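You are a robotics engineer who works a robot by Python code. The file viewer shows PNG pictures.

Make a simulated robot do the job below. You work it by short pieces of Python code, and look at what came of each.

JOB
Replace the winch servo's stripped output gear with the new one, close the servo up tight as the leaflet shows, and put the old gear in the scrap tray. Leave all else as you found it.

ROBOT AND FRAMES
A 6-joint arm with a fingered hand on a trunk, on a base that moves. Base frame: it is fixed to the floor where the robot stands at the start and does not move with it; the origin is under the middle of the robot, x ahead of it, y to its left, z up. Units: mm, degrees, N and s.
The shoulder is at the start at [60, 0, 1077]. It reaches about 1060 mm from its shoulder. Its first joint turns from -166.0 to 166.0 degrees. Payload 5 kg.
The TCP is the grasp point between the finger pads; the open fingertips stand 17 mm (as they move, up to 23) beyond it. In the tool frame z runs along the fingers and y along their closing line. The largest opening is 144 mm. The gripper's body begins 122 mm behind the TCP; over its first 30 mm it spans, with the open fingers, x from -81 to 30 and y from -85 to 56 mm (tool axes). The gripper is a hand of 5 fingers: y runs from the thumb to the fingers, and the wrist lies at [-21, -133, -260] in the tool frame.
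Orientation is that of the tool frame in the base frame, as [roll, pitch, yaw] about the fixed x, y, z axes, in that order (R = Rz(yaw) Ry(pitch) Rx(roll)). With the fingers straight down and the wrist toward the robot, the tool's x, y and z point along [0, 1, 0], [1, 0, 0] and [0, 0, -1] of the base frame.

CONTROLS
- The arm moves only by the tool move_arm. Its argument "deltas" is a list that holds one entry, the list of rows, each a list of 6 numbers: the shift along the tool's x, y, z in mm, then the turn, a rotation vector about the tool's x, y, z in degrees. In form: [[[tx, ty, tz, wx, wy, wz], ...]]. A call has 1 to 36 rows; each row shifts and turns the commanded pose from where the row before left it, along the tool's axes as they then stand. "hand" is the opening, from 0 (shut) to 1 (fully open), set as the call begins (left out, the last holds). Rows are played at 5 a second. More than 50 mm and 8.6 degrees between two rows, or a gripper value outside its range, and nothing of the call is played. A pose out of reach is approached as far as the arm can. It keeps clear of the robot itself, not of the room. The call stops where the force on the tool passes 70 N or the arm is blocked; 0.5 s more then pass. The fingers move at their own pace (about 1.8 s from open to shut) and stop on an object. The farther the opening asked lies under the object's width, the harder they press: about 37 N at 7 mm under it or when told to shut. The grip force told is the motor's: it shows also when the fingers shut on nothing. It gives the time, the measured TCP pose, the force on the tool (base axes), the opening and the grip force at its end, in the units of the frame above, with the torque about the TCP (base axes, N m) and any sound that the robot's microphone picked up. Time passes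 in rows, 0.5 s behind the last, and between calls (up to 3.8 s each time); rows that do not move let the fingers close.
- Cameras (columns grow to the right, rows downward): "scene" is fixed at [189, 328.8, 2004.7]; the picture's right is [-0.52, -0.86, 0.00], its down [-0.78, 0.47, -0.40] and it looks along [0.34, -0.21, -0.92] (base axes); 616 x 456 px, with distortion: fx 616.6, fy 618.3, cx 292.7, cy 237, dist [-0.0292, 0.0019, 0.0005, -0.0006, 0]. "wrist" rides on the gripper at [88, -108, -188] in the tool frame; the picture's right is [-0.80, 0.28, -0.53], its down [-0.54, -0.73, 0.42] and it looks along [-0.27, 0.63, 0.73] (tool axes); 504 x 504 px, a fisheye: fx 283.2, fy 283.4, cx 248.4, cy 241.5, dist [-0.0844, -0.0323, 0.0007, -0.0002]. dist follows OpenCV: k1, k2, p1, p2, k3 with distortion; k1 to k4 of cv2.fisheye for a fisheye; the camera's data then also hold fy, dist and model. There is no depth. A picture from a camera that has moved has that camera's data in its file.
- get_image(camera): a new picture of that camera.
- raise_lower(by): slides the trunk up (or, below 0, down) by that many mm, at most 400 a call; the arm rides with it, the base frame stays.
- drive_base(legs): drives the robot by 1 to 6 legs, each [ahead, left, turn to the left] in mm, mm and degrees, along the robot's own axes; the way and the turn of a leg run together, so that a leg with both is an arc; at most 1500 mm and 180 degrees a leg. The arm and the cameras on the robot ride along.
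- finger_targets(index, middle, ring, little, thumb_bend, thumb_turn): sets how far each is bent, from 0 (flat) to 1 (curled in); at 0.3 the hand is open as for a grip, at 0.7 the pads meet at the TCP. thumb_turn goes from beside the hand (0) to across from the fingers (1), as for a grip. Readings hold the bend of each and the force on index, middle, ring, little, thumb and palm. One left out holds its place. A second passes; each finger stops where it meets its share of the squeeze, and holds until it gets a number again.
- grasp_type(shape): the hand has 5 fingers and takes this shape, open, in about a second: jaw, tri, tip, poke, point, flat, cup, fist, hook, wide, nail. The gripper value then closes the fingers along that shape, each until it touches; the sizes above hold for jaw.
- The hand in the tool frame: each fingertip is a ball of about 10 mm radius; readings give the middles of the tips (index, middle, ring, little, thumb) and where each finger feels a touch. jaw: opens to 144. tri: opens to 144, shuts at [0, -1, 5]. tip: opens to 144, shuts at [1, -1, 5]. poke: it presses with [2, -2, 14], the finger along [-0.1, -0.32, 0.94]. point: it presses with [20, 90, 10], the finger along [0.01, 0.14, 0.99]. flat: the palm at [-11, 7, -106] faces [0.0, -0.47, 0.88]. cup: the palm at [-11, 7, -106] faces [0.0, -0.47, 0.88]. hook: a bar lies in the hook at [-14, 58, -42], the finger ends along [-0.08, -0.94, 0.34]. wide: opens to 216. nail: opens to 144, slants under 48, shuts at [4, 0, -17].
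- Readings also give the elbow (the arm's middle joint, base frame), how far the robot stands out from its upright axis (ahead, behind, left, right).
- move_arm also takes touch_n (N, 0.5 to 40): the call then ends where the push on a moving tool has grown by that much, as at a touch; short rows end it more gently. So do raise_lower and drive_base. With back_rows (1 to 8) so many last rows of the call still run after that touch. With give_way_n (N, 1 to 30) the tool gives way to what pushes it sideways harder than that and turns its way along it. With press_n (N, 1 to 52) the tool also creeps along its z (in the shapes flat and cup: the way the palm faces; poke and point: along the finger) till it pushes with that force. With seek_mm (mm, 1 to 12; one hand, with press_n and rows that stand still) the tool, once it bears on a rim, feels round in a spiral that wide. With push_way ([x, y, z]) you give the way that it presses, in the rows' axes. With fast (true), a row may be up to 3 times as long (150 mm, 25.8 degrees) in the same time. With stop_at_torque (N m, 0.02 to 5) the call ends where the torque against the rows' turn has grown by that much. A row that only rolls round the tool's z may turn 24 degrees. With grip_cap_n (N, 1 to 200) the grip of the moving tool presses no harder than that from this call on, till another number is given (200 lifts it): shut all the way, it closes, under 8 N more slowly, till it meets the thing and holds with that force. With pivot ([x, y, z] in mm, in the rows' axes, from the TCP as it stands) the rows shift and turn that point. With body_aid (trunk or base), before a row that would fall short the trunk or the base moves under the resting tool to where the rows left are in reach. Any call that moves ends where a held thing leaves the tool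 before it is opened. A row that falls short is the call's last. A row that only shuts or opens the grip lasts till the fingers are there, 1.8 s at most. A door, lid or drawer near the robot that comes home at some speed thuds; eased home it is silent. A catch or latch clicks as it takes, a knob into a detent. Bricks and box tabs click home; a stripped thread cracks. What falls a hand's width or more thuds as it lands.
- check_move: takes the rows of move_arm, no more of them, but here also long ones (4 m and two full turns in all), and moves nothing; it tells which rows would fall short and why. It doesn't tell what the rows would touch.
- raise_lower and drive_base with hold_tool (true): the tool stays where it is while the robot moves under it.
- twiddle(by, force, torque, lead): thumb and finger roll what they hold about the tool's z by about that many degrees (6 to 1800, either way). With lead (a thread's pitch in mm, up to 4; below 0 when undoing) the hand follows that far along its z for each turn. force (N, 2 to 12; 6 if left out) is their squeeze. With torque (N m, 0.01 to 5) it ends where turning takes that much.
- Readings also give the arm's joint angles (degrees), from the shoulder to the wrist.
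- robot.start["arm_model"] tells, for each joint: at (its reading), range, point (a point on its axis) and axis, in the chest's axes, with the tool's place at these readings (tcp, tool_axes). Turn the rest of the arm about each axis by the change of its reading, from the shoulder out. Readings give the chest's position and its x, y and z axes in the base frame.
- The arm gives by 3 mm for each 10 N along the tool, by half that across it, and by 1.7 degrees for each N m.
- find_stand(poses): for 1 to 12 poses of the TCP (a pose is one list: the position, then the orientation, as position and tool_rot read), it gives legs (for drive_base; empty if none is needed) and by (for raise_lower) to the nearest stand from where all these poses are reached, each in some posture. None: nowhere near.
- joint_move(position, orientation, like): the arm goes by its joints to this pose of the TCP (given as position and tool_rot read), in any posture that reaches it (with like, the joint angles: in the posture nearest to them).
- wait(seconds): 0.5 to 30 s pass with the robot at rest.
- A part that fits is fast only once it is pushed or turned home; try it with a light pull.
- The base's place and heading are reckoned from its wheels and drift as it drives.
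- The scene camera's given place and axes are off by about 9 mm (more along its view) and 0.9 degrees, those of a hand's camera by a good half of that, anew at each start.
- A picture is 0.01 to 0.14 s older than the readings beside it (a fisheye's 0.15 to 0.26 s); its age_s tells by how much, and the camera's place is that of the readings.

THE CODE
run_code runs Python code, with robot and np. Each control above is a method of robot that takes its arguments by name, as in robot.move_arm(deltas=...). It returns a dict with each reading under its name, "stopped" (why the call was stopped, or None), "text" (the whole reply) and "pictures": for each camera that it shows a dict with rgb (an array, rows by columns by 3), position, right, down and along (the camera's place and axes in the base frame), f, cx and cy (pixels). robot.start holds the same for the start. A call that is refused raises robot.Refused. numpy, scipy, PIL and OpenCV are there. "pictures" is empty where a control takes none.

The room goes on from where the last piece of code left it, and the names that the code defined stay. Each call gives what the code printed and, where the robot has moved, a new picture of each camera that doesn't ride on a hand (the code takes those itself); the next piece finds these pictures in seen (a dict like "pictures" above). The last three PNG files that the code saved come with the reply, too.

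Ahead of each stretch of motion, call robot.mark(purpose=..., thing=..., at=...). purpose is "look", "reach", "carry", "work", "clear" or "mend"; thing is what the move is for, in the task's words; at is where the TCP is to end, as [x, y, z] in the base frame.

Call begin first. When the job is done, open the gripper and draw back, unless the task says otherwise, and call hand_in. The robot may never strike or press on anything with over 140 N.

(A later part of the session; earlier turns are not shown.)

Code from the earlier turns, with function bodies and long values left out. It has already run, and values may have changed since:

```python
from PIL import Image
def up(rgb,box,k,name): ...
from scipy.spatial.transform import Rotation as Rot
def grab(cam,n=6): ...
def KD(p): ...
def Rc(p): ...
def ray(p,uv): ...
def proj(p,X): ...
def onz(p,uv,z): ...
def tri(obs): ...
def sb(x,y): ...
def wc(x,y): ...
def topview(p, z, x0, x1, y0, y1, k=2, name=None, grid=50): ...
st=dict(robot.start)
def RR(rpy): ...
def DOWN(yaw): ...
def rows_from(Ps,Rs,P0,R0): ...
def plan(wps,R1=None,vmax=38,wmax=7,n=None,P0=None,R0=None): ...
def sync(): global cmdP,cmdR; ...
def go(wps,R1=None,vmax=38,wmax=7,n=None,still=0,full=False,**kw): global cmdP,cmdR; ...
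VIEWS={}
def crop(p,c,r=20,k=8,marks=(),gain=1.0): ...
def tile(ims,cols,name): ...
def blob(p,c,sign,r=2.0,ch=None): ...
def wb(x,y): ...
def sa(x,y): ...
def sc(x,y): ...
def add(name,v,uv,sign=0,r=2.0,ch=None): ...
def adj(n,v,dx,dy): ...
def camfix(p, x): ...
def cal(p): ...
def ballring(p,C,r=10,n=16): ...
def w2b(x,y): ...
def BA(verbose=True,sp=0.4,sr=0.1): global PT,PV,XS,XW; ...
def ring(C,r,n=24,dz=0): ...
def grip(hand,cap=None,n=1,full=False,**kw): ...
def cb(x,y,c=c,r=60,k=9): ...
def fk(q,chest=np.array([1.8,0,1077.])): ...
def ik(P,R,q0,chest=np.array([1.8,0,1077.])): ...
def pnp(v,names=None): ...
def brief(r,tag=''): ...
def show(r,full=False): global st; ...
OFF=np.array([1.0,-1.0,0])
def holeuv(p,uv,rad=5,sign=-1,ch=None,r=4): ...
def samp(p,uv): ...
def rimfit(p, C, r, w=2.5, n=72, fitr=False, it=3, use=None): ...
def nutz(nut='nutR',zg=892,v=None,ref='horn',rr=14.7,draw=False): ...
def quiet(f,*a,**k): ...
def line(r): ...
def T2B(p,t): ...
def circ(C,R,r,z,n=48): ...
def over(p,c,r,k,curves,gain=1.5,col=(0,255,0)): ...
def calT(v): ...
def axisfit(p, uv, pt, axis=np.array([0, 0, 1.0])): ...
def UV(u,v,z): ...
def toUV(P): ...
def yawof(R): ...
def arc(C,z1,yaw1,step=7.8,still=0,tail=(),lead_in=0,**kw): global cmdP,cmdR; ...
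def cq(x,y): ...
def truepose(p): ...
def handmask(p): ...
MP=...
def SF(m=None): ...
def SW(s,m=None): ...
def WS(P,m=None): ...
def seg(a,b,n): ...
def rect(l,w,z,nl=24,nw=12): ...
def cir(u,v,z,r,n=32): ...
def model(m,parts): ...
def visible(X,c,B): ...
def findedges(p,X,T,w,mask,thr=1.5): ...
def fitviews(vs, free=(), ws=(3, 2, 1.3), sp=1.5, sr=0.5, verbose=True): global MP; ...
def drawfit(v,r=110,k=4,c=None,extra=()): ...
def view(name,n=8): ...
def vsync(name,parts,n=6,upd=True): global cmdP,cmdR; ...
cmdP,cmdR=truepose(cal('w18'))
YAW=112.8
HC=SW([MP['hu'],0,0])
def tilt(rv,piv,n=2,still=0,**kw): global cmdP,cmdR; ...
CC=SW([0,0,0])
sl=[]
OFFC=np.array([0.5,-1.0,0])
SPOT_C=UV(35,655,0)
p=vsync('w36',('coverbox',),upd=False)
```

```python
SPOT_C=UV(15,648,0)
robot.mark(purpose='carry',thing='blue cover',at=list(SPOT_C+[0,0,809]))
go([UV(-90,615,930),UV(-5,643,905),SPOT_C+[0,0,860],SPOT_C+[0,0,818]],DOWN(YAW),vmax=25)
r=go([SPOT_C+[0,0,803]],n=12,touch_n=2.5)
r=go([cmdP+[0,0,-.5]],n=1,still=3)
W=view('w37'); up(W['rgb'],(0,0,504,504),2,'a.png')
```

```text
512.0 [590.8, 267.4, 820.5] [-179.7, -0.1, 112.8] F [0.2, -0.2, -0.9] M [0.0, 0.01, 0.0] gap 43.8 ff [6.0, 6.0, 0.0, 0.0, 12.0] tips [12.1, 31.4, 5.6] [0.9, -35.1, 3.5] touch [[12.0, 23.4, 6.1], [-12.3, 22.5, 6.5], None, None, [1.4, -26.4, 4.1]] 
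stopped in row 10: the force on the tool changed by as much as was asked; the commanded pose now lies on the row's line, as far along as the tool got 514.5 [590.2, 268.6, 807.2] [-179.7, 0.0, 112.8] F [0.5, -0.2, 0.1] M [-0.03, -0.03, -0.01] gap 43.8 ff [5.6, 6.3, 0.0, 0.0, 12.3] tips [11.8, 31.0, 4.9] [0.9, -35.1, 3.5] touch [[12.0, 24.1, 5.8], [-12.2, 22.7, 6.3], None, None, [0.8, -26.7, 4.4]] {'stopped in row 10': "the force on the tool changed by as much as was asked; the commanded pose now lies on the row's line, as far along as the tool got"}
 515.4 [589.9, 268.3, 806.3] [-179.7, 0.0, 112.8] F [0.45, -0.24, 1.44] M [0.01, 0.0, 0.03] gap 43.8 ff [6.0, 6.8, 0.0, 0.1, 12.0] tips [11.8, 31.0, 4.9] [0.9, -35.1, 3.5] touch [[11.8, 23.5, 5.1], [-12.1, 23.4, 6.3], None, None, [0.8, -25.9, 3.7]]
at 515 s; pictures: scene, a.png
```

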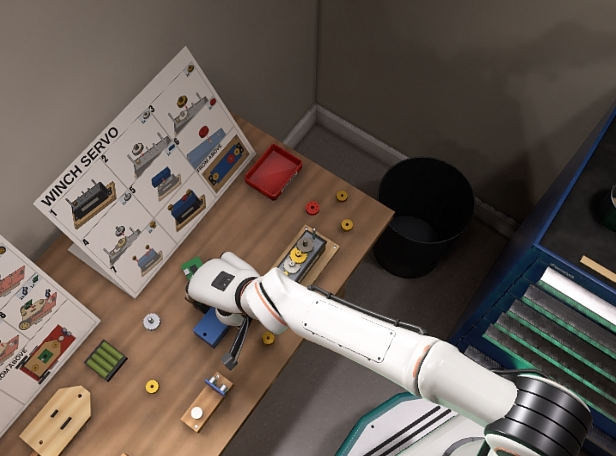

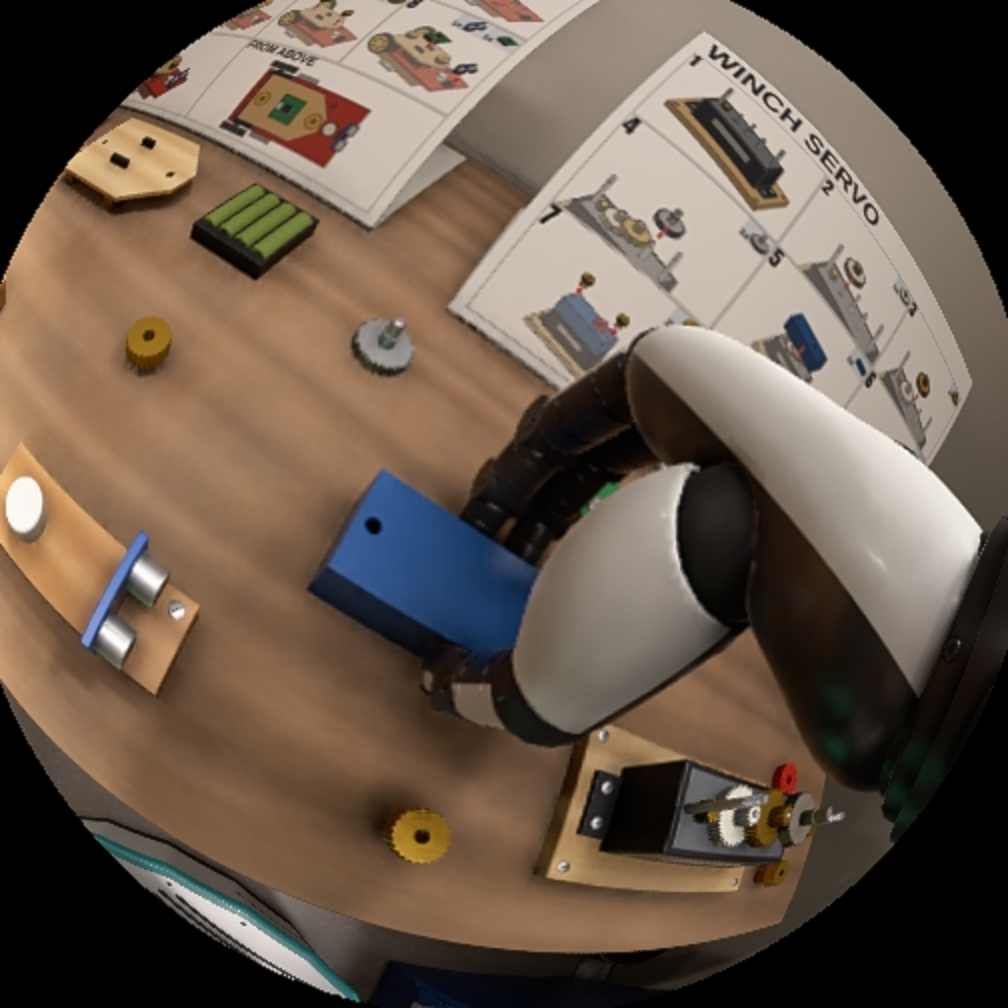

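```python
robot.mark(purpose='clear',thing='blue cover',at=list(SPOT_C+[0,0,860]))
grip(0.47,None,3); PLACE_C=(cmdP.copy(),cmdR); view('w38')
robot.mark(purpose='reach',thing='old output gear',at=list(HC+[0,0,875]))
go([cmdP+[0,0,55],UV(-20,635,910),UV(-110,603,930),HC-DOWN(YAW).apply(OFF)+[0,0,915]],DOWN(YAW),vmax=30)
p=vsync('w39',('body',))
tile([drawfit('w39',80,7,proj(p,SW([0,0,850])))],1,'a.png')
Image.fromarray(crop(VIEWS['w38'],np.array([191,172.]),25,16,gain=1.2)).save('b.png')
Image.fromarray(crop(VIEWS['w38'],np.array([370,405.]),60,9,gain=1.3)).save('c.png')
```

```text
517.4 [589.6, 269.2, 806.7] [-179.7, 0.0, 112.8] F [0.19, -0.13, 0.8] M [-0.02, 0.01, -0.03] gap 66.8 ff [0.0, 0.0, 0.0, 0.0, 0.1]  
 520.9 [608.7, 60.8, 915.3] [-179.7, -0.1, 112.8] F [0.5, -0.7, 0.3] M [0.02, 0.01, -0.02] gap 66.7 ff [0.0, 0.0, 0.0, 0.0, 0.0]  
w39 true [608.8  62.  915.3] [-179.8   -0.3  113. ] true-read [0.1 1.2 0. ] [ 0.2 -0.1  0.2] n 119 inl 0.79
at 521 s; pictures: scene, a.png, b.png, c.png
```

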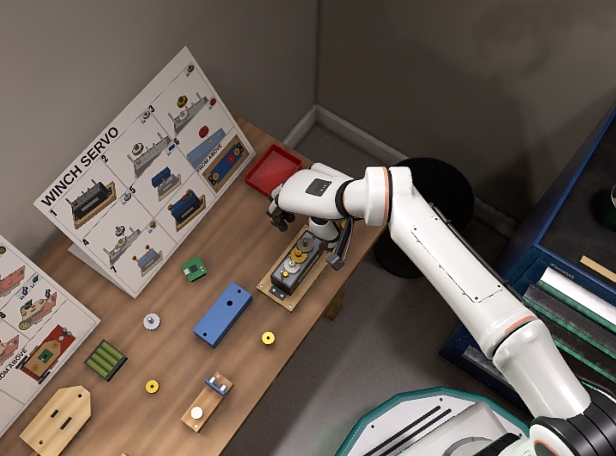

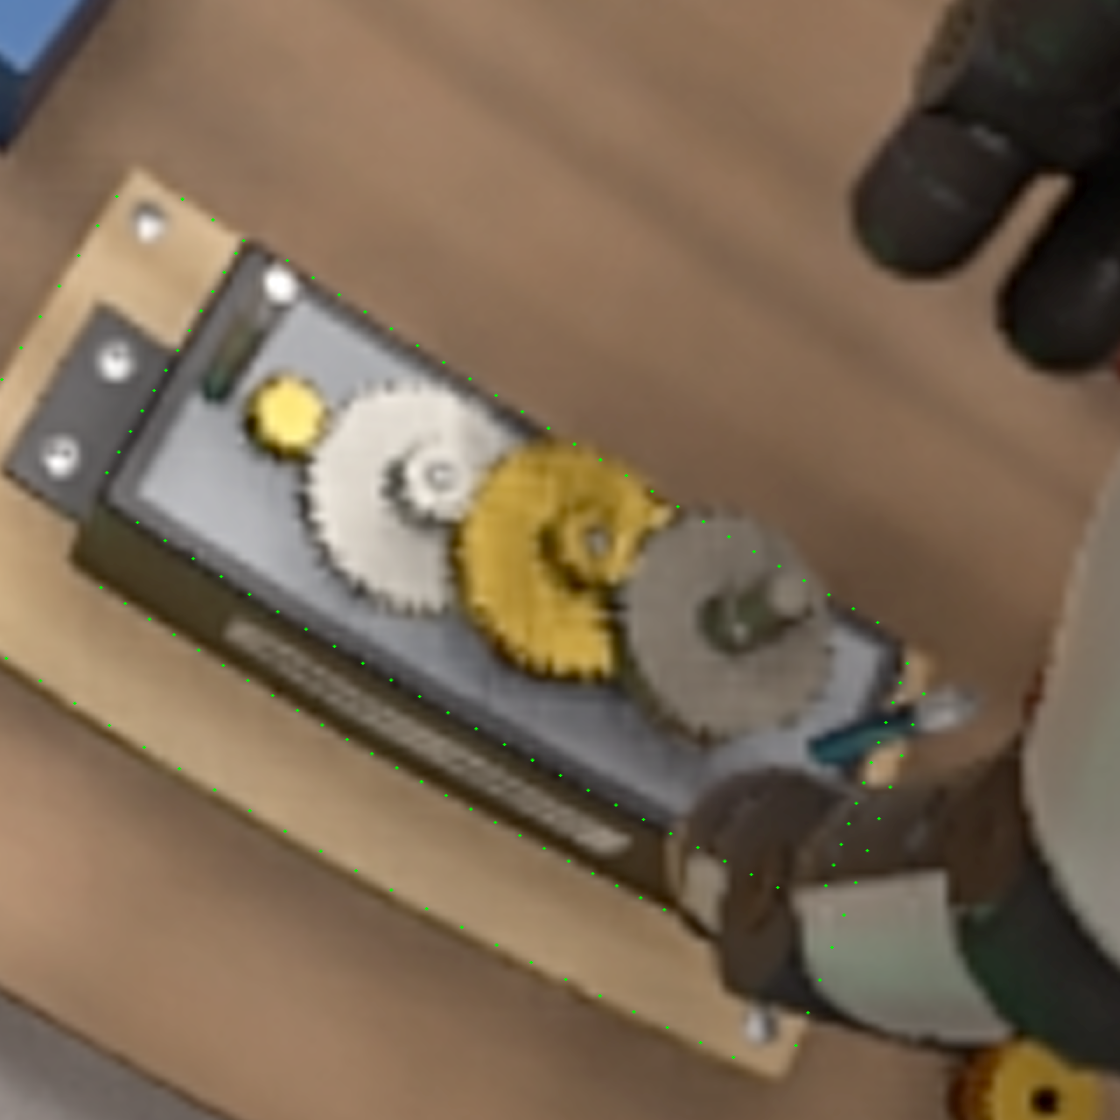

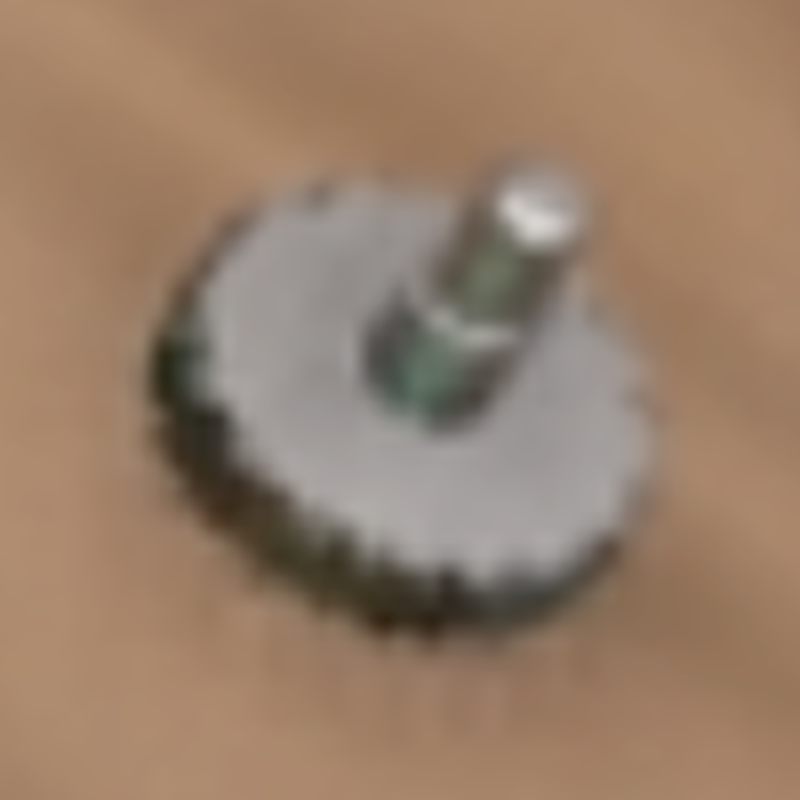

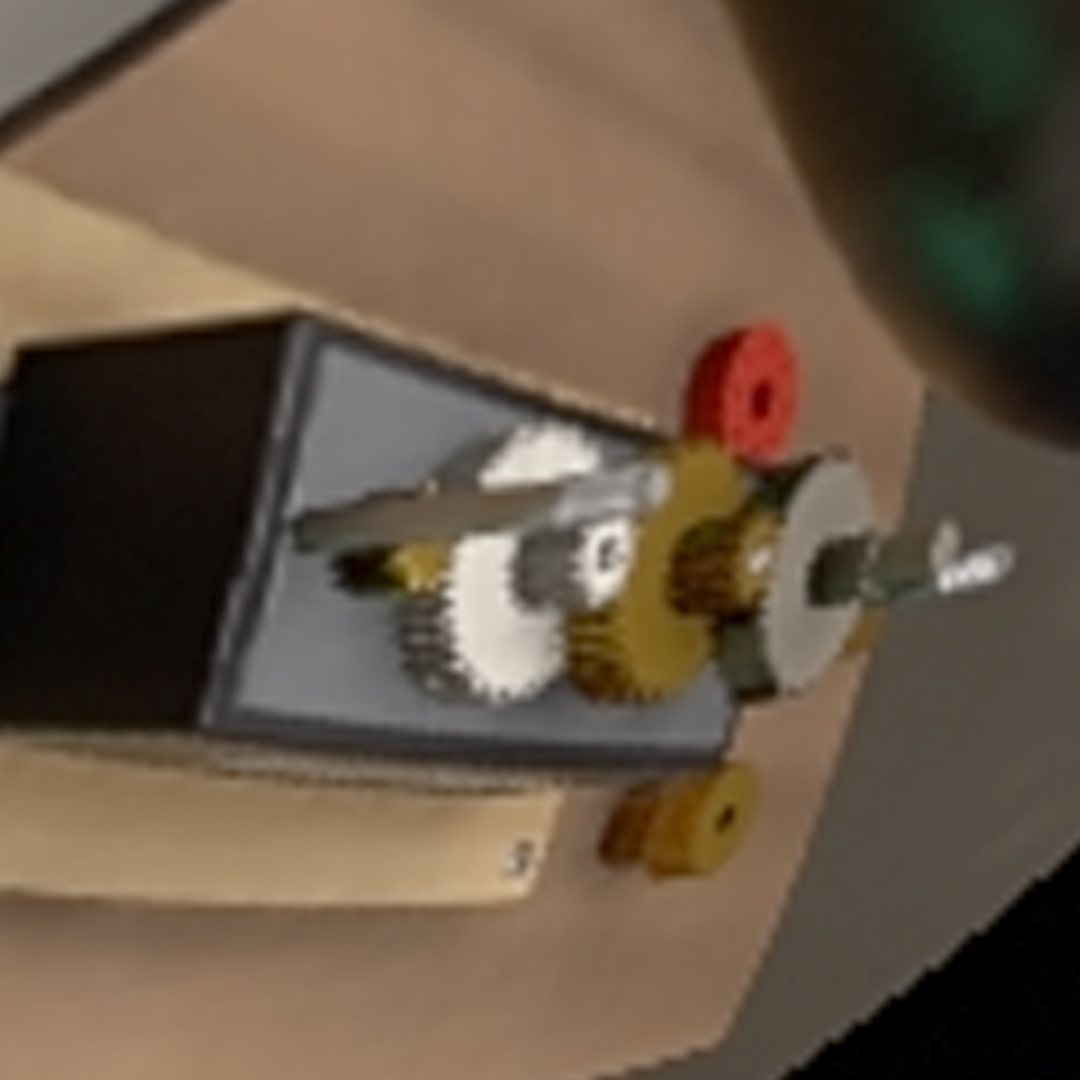

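```python
I3=Rot.identity()
p=cal('w39'); c=proj(p,SW([0,0,850]))
def cz(x,y): return np.array([c[0]-80+(x+.5)/7,c[1]-80+(y+.5)/7])
print('shaft top',WS(axisfit(p,cz(790,597),HC)),'hub base',WS(axisfit(p,cz(733,625),HC)))
print('brass pin',WS(axisfit(p,cz(597,541),SW([0,0,0]))),'white pin',WS(axisfit(p,cz(441,474),SW([23,0,0]))),'stud',WS(axisfit(p,cz(281,284),SW([54.5,0,0]))),WS(axisfit(p,cz(215,392),SW([54.5,0,0]))))
for z in(854,856,858,860,862):
    C,r,E,q=rimfit(p,onz(p,cz(728,625),z),17.3,2.5,fitr=True); print(z,WS(C),round(r,1),round(q,2))
fitviews({'w38':('body',)},ws=(5,3,2,1.3))
ims=[]
for v,r in(('w39',45),('w38',45)):
    p=cal(v)
    cur=[circ(HC,I3,17.5,859),circ(HC,I3,17.5,851.5),circ(HC,I3,4.3,869),circ(HC,I3,3.2,880.5),circ(SW([0,0,0]),I3,17.5,851),circ(SW([0,0,0]),I3,6.5,858.5)]
    ims.append(over(p,proj(p,SW([-15,0,858])),r,8,cur,1.3))
tile(ims,2,'a.png')
```

```text
shaft top [-23.8  -0.5 880.2] hub base [-23.8  -0.5 862.4]
brass pin [ -0.7  -0.4 863.7] white pin [ 21.6  -0.4 855.5] stud [ 54.5   0.  878.9] [ 54.6   0.  834. ]
854 [-26.6   2.9 854. ] 16.8 0.5
856 [-26.   2. 856.] 16.7 0.53
858 [-25.3   1.1 858. ] 16.6 0.56
860 [-24.7   0.3 860. ] 16.5 0.57
862 [-24.   -0.6 862. ] 16.4 0.58
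w38 true [590.  268.3 806.5] [-179.7    0.   113.1] true-read [ 0.4 -0.9 -0.2] [-0.  -0.   0.3] n 159 inl 0.70
at 521 s; pictures: a.png
```

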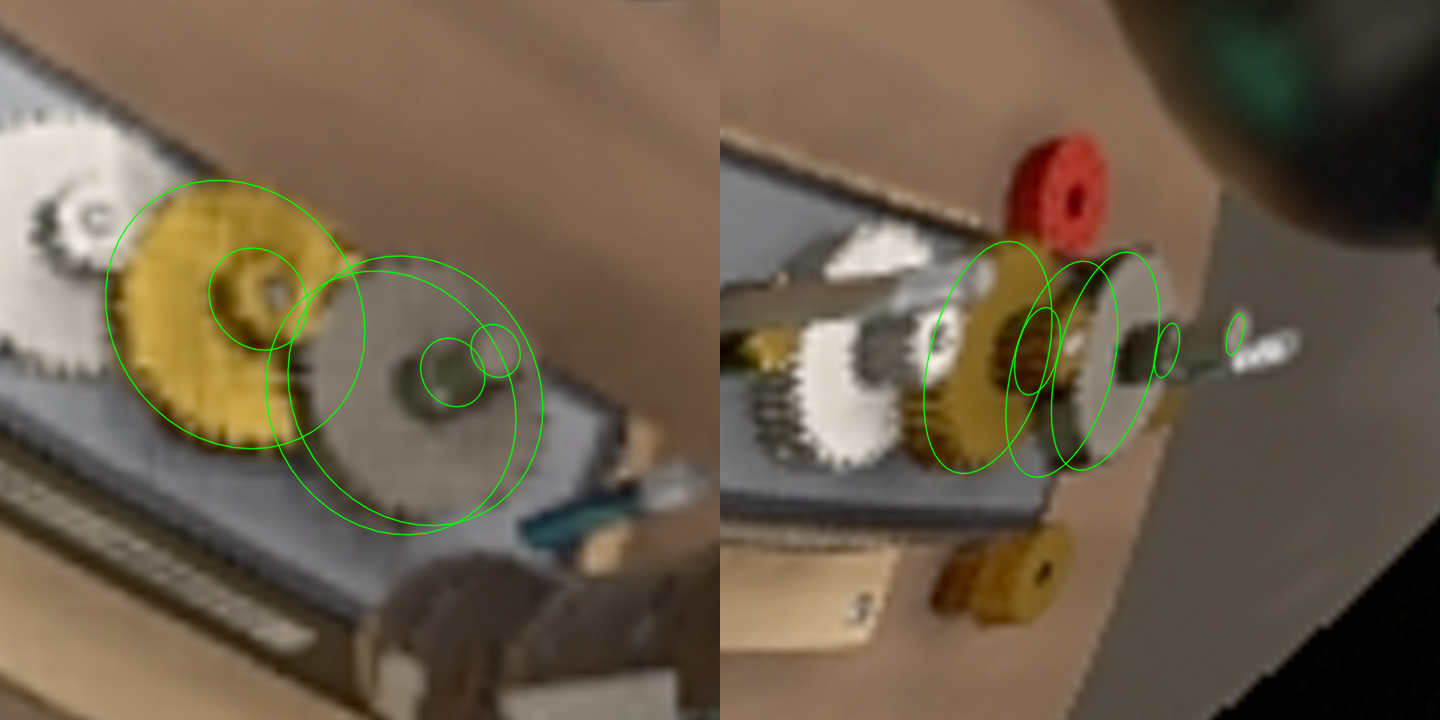

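```python
cmdP,cmdR=truepose(cal('w39'))
show(robot.grasp_type(shape='tip'))
G=np.array([0.8,-1.0,4.8]); RG=DOWN(YAW)*Rot.from_rotvec([-4,0,0],degrees=True)
AX=SW([-23.4,-0.1,0])
go([AX+[0,0,886]-RG.apply(G)],RG,vmax=6,hand=0.14,still=2)
p=vsync('w40',('body',))
print(WS(cmdP+cmdR.apply(G)),st['fingertips'])
tile([drawfit('w40',50,10,proj(p,SW([-20,0,865])),[circ(AX,I3,17,862.5),circ(AX,I3,3.2,880.5)])],1,'a.png')
```

```text
521.8 [608.8, 61.1, 915.8] [-179.7, -0.1, 112.8] F [0.3, 0.4, -0.1] M [-0.05, 0.04, 0.0] gap 137.4 ff (0.1, 0.0)  
 524.1 [610.6, 61.8, 891.0] [176.2, 0.3, 112.3] F [0.06, 0.38, -0.12] M [0.04, -0.02, -0.01] gap 22.5 ff (0.0, 0.0)  
w40 true [610.4  60.7 890.7] [176.    0.4 112.5] true-read [-0.2 -1.1 -0.3] [ 0.  -0.2  0.2] n 119 inl 0.84
[-24.9  -0.  885.9] [[1.9, 13.1, 3.4], [-11.7, -5.0, -70.4], [-35.0, -9.6, -81.9], [-52.0, -11.7, -90.3], [0.9, -17.9, 1.8]]
at 524 s; pictures: scene, a.png
```

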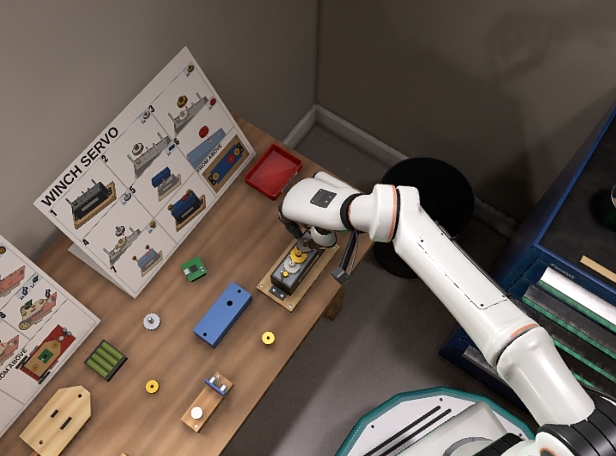

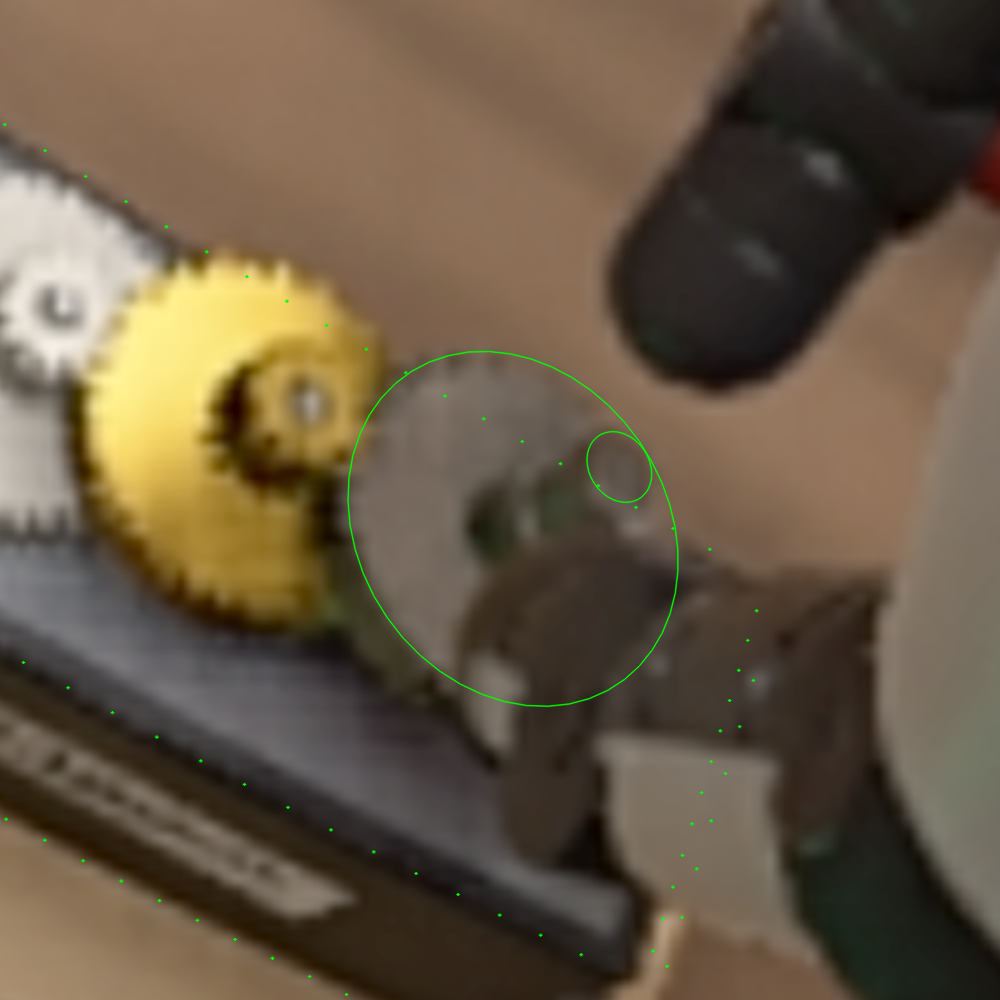

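```python
G=np.array([1.1,-1.3,4.0])
go([AX+[0,0,875.5]-RG.apply(G)],RG,vmax=4,touch_n=2.5)
grip(0,12,4)
p=vsync('w41',('body',),upd=False)
P,R=truepose(p); print(WS(P+R.apply(G)),st['fingertips'])
tile([drawfit('w41',50,10,proj(p,SW([-20,0,865])),[circ(AX,I3,17,862.5),circ(AX,I3,3.2,880.5)])],1,'a.png')
```

```text
525.6 [609.5, 62.1, 880.3] [176.0, 0.0, 112.6] F [-0.8, -0.2, 0.5] M [0.01, 0.01, 0.02] gap 18.6 ff (0.0, 0.0)  
 527.7 [609.1, 62.0, 880.8] [176.0, 0.0, 112.5] F [-0.58, -0.41, 0.76] M [-0.01, -0.01, 0.01] gap 5.2 ff (9.1, 12.2) tips [1.7, 9.5, 5.1] [0.0, -13.7, 3.8] touch [[0.9, 3.6, 6.8], None, None, None, [0.1, -8.4, 8.1]] 
w41 true [608.9  61.4 880.6] [175.9  -0.1 112.5] true-read [-0.2 -0.6 -0.2] [ 0.1 -0.1  0. ] n 117 inl 0.78
[-23.3  -1.4 876.6] [[1.7, 9.5, 5.1], [-12.2, -4.9, -81.5], [-36.8, -9.2, -91.4], [-52.5, -7.8, -98.5], [0.0, -13.7, 3.8]]
at 528 s; pictures: scene, a.png
```

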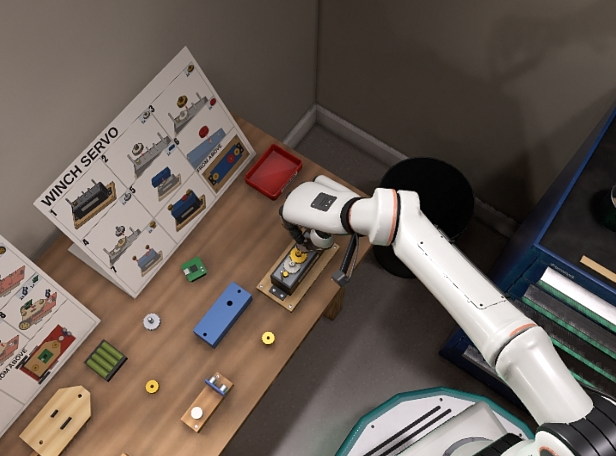

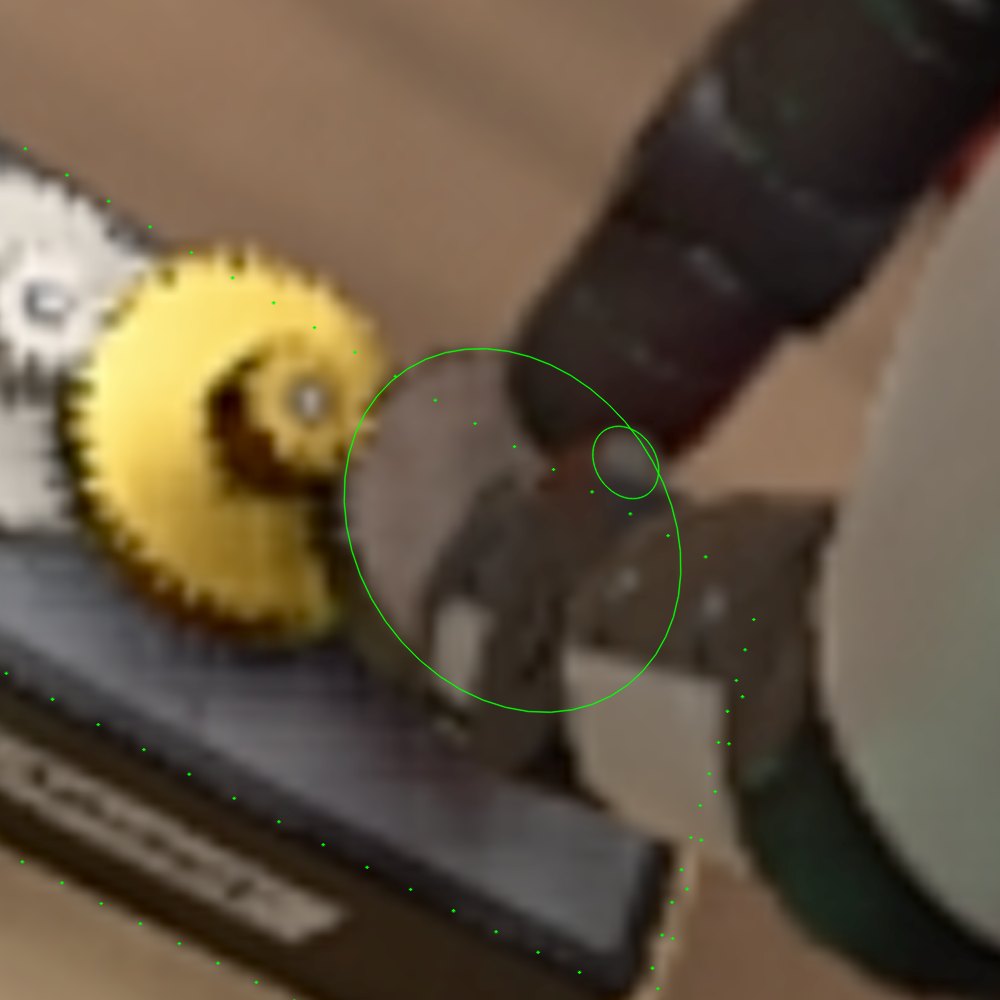

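```python
TRAY=UV(-312,760,0)
robot.mark(purpose='carry',thing='old output gear',at=list(TRAY+[0,0,812]))
go([cmdP+[0,0,32]],vmax=5,touch_n=6)
p=vsync('w42',('body',),upd=False)
P,R=truepose(p); g=P+R.apply(G); print(WS(g))
d=P-truepose(cal('w41'))[0]
tile([drawfit('w42',60,9,proj(p,SW([-15,0,870])),[circ(AX+d,I3,17,862.5),circ(AX+d,I3,3.2,880.5)])],1,'a.png')
```

```text
530.1 [610.3, 62.3, 912.3] [176.0, 0.0, 112.5] F [-0.2, 0.0, -1.1] M [-0.01, 0.0, 0.0] gap 4.9 ff (10.0, 9.5) tips [1.7, 9.5, 5.1] [0.0, -13.7, 3.8] touch [[0.8, 3.2, 6.6], None, None, None, [0.0, -5.5, 6.1]] 
w42 true [609.9  62.6 911.5] [175.7   0.  112.6] true-read [-0.4  0.3 -0.8] [ 0.1 -0.3  0.1] n 123 inl 0.88
[-22.6  -0.  907.4]
at 530 s; pictures: scene, a.png
```

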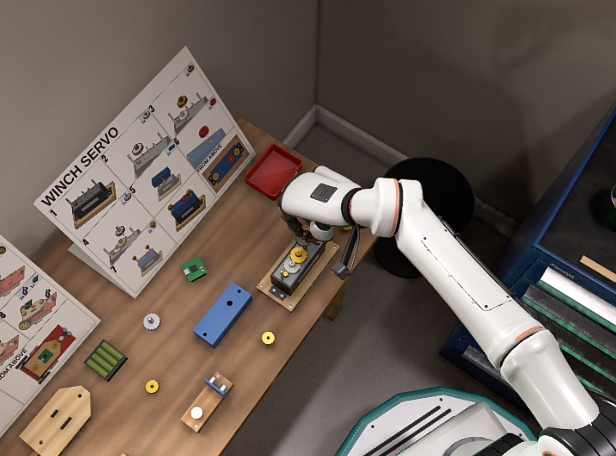

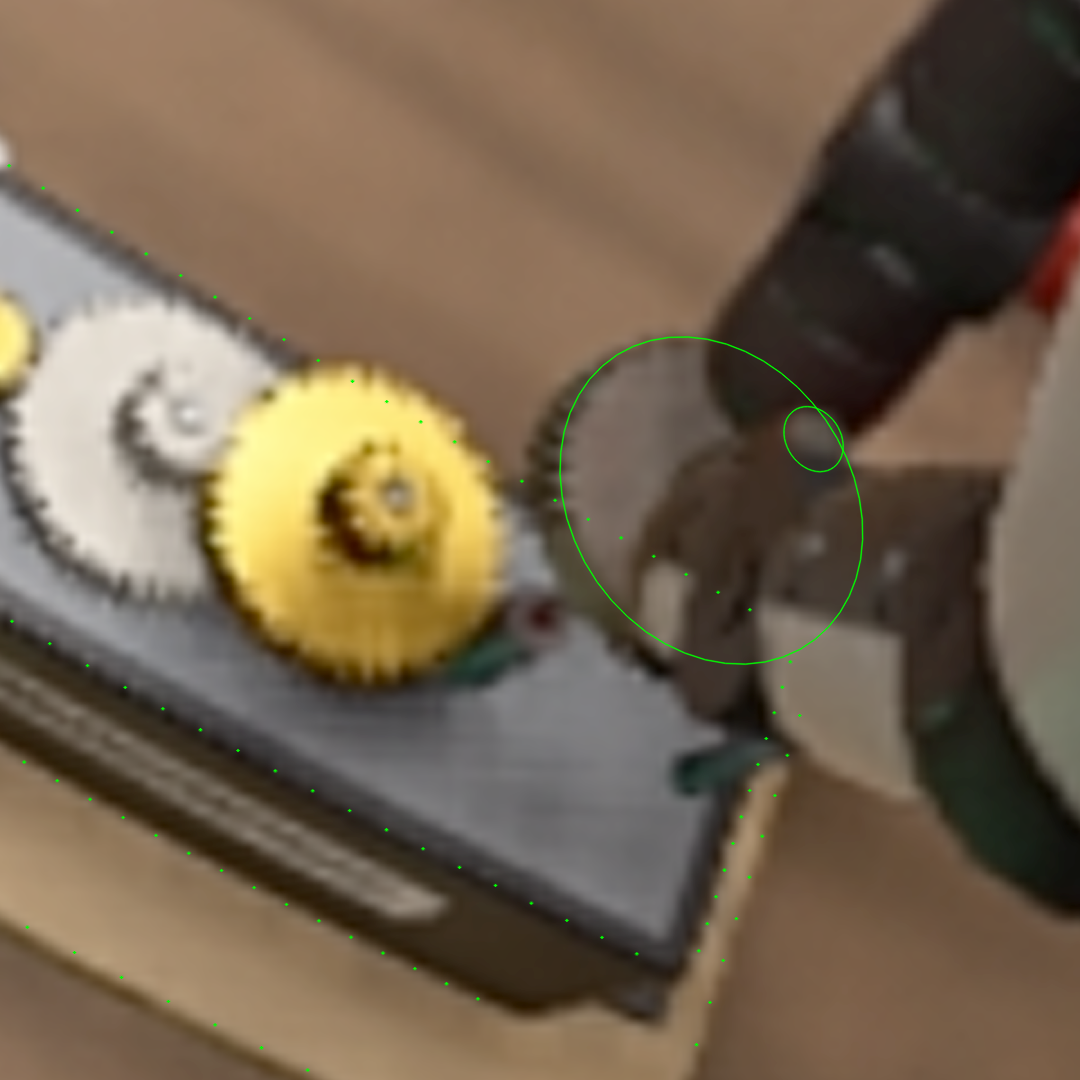

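```python
p=cal('w42'); Image.fromarray(crop(p,proj(p,AX+[0,0,852]),22,20,gain=1.4)).save('b.png')
TRAY=UV(-312,754,0)
robot.mark(purpose='carry',thing='old output gear',at=list(TRAY+[0,0,808]))
go([UV(-215,625,928),UV(-295,730,900),TRAY+[0,0,860],TRAY+[0,0,825]],vmax=28)
W=view('w43'); up(W['rgb'],(100,150,400,450),3,'a.png')
```

```text
534.1 [815.8, 10.7, 825.3] [176.0, 0.0, 112.5] F [0.3, -0.7, -0.3] M [0.01, 0.02, 0.02] gap 4.6 ff (10.2, 9.7) tips [2.2, 9.9, 6.0] [0.0, -13.7, 3.8] touch [[1.2, 1.8, 5.7], None, None, None, [-0.5, -6.6, 5.8]]
at 534 s; pictures: scene, b.png, a.png
```

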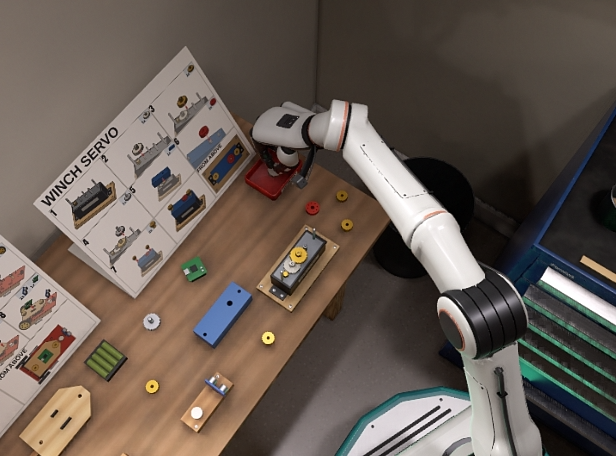

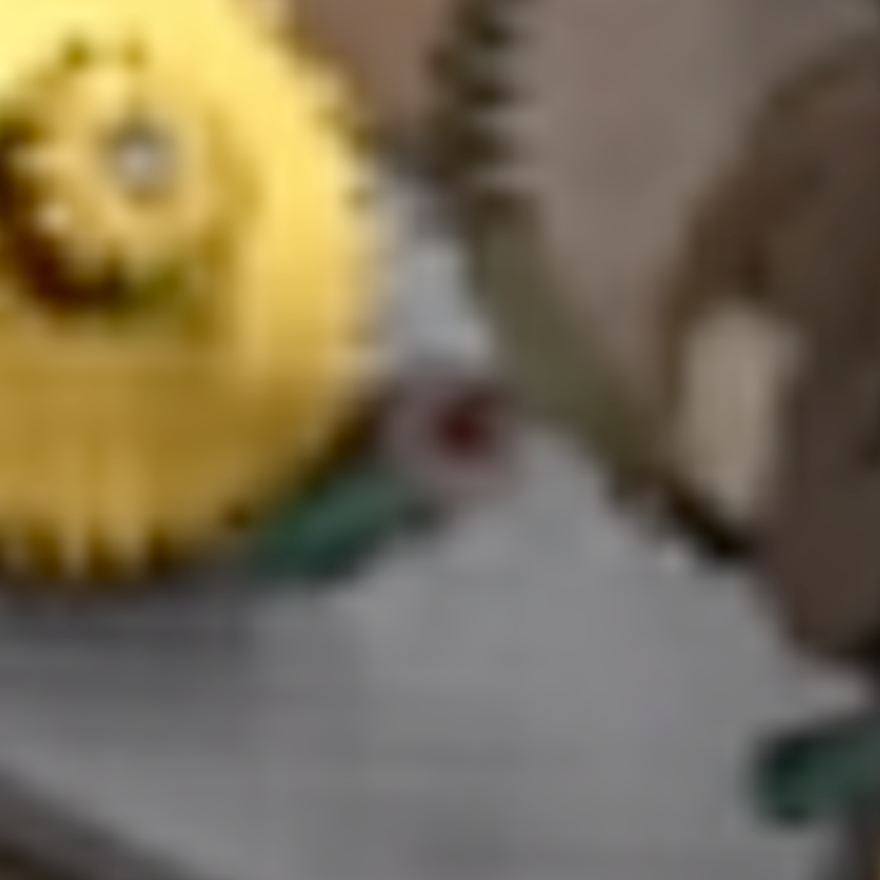

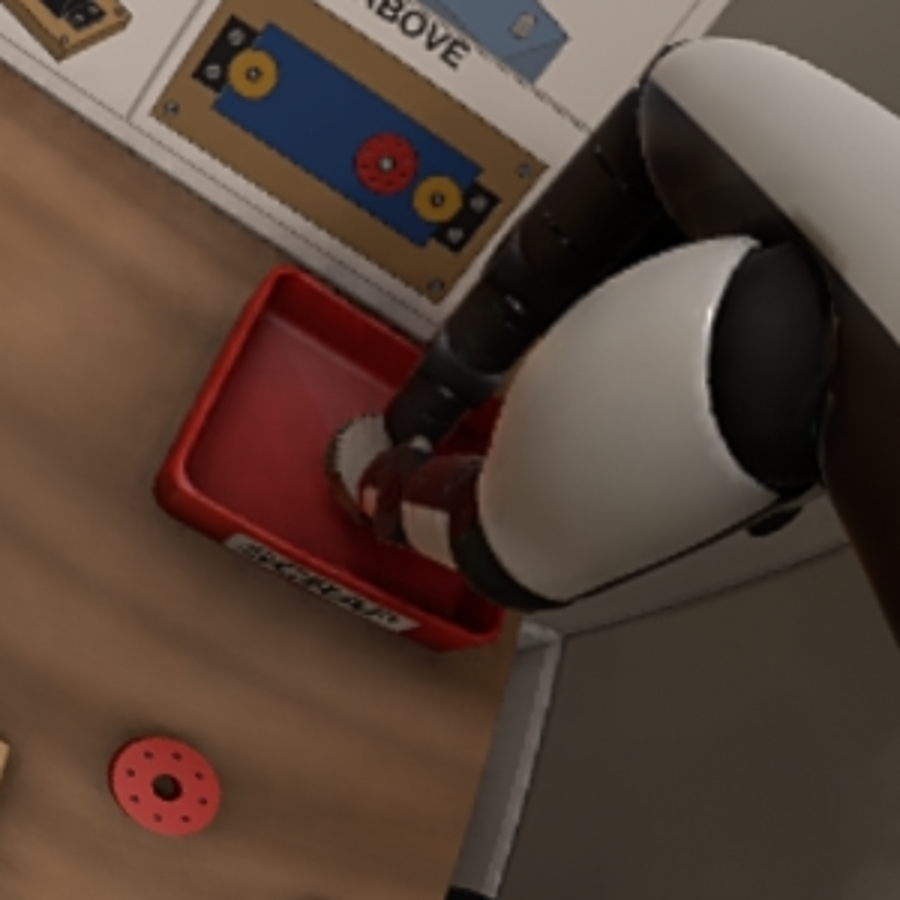

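```python
r=go([TRAY+[0,0,800]],n=14,touch_n=2.0)
robot.mark(purpose='clear',thing='old output gear',at=list(TRAY+[0,0,870]))
grip(0.15,None,3); view('w44')
top38=np.array([191,172.])-25+(np.array([540,203])+.5)/16
NG,res=tri([(cal('w38'),top38),(cal('S'),sc(748,397)),(cal('w26'),wc(186,234))]); print(NG,toUV(NG),res)
robot.mark(purpose='reach',thing='new output gear',at=[NG[0],NG[1],806])
go([cmdP+[0,0,50],UV(-270,735,885),UV(-60,725,890),np.r_[NG[:2],845]-RG.apply(G)],RG,vmax=35)
W=view('w45'); p=cal(W)
tile([over(p,proj(p,NG-[0,0,10]),50,9,[circ(NG,I3,17,-18),circ(NG,I3,3.2,0)],1.2)],1,'a.png')
up(VIEWS['w44']['rgb'],(100,150,400,450),3,'b.png')
```

```text
stopped in row 10: the force on the tool changed by as much as was asked; the commanded pose now lies on the row's line, as far along as the tool got 536.7 [816.9, 10.0, 809.9] [176.0, 0.0, 112.5] F [-0.1, 0.4, 0.1] M [0.01, -0.06, 0.02] gap 4.6 ff (10.7, 10.4) tips [2.2, 9.9, 6.0] [0.2, -13.3, 3.8] touch [[1.5, 2.4, 6.5], None, None, None, [0.1, -6.4, 7.5]] {'stopped in row 10': "the force on the tool changed by as much as was asked; the commanded pose now lies on the row's line, as far along as the tool got"}
 538.6 [816.9, 10.0, 809.8] [176.0, 0.0, 112.5] F [0.06, 0.04, 0.08] M [0.03, 0.0, -0.02] gap 22.4 ff (0.0, 0.0)  
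[657.1 398.2 803.2] [108.4 760.6 803.2] [array([-0.2,  0.9]), array([-0.1, -0.1]), array([-0. , -0.4])]
 544.2 [655.2, 396.6, 848.4] [176.0, 0.0, 112.9] F [0.3, 0.2, -0.4] M [-0.01, 0.03, -0.02] gap 22.4 ff (0.0, 0.0)
at 544 s; pictures: scene, a.png, b.png
```

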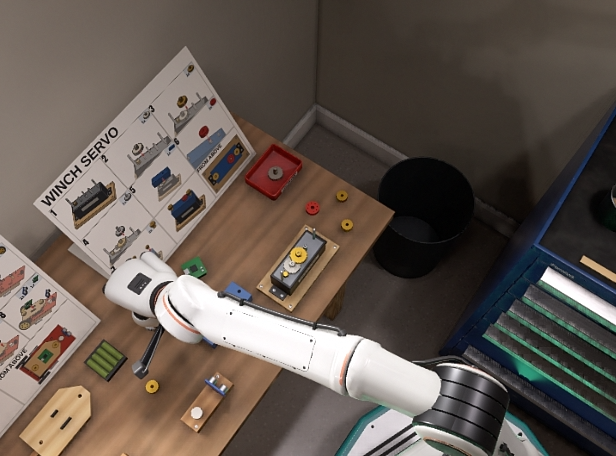

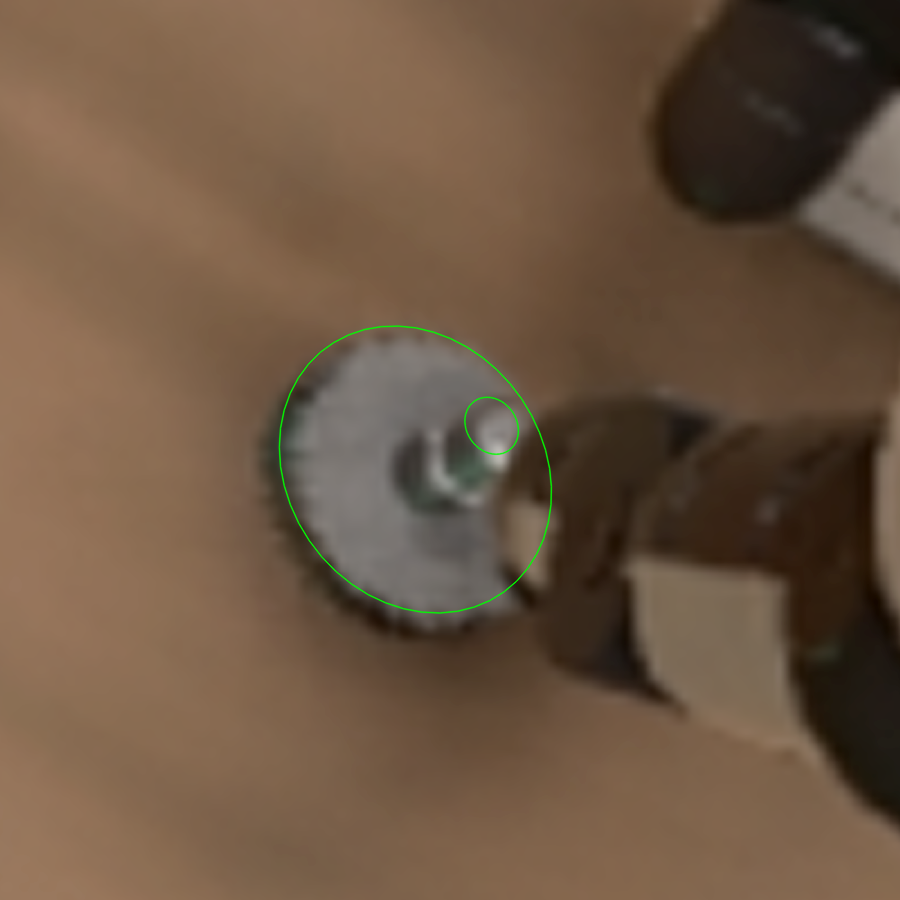

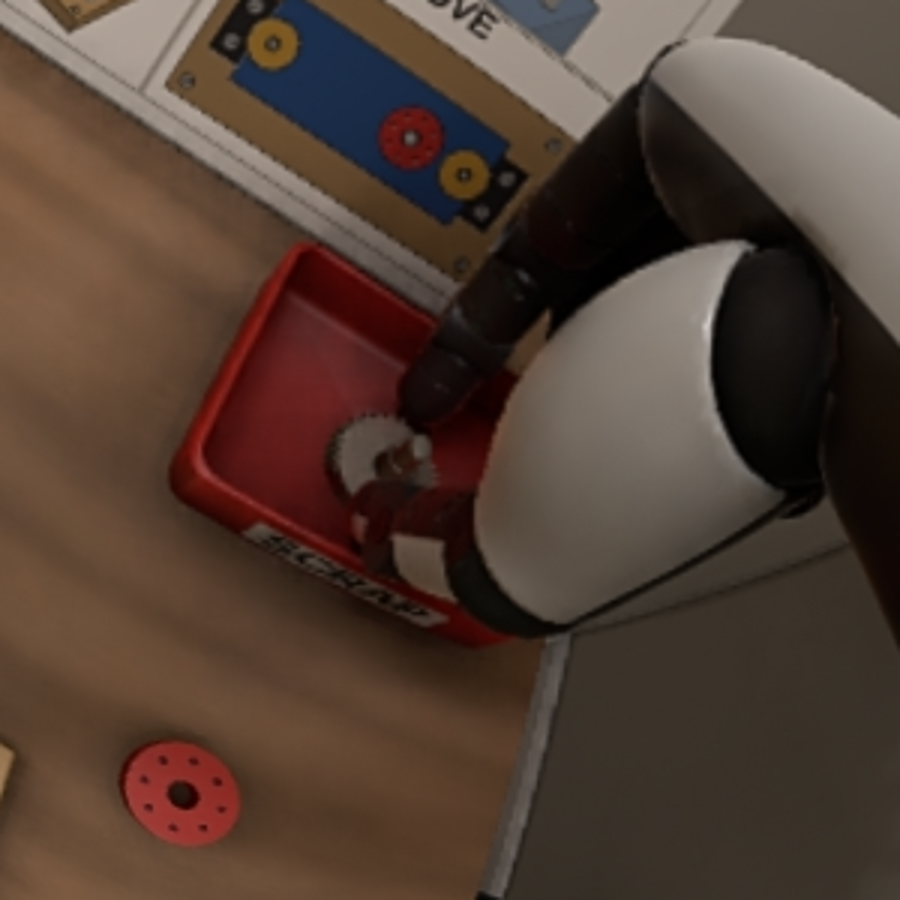

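```python
def worldcam(v,P=None,R=None):
    # the view's camera placed by a given tool pose (default: the commanded one)
    t=calT(v); p=dict(VIEWS[v]); P0,R0=p['cmd']; P=P0 if P is None else P; R=R0 if R is None else R
    p['position']=P+R.apply(t['position']); p['right'],p['down'],p['along']=R.apply(Rc(t)); return p
cmdP=(cmdP*2+np.array(st['position']))/3
p=worldcam('w45',cmdP,cmdR)
C,r,E,q=rimfit(p,np.r_[NG[:2],785.5],16.6,3,fitr=True,use=lambda a:(a>10)&(a<250)); print(C,r,q)
c=proj(cal('w45'),NG-[0,0,10]); print(onz(p,c-50+(np.array([497,431])+.5)/9,803.5))
im1=over(p,proj(p,C+[0,0,8]),35,12,[circ(C,I3,r,0),circ(C,I3,3.2,18),circ(C,I3,4.2,7.5),circ(C,I3,17,-7)],1.2)
NGc=C.copy()
go([np.r_[NGc[:2],807]-RG.apply(G)],RG,vmax=9,touch_n=3)
W=view('w46'); p=worldcam('w46')
C,r,E,q=rimfit(p,NGc,16.6,2.5,fitr=True,use=lambda a:(a>40)&(a<170)); print(C,r,q)
tile([im1,over(p,proj(p,NGc+[0,0,8]),35,12,[circ(NGc,I3,16.6,0),circ(NGc,I3,3.2,18),circ(NGc,I3,4.2,7.5),circ(NGc,I3,17,-7)],1.2)],2,'a.png')
```

```text
[658.6 396.2 785.5] 17.03487213774741 0.5625
[658.2 397.8 803.5]
 546.3 [658.5, 395.0, 811.5] [176.0, 0.1, 112.8] F [0.6, 0.8, -0.2] M [0.0, -0.02, 0.01] gap 22.4 ff (0.0, 0.0)  
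numpy/_core/fromnumeric.py:3860: RuntimeWarning: Mean of empty slice.
  return _methods._mean(a, axis=axis, dtype=dtype,
numpy/_core/_methods.py:144: RuntimeWarning: invalid value encountered in scalar divide
  ret = ret.dtype.type(ret / rcount)
[658.6 396.2 785.5] 16.6 nan
at 546 s; pictures: scene, a.png
```

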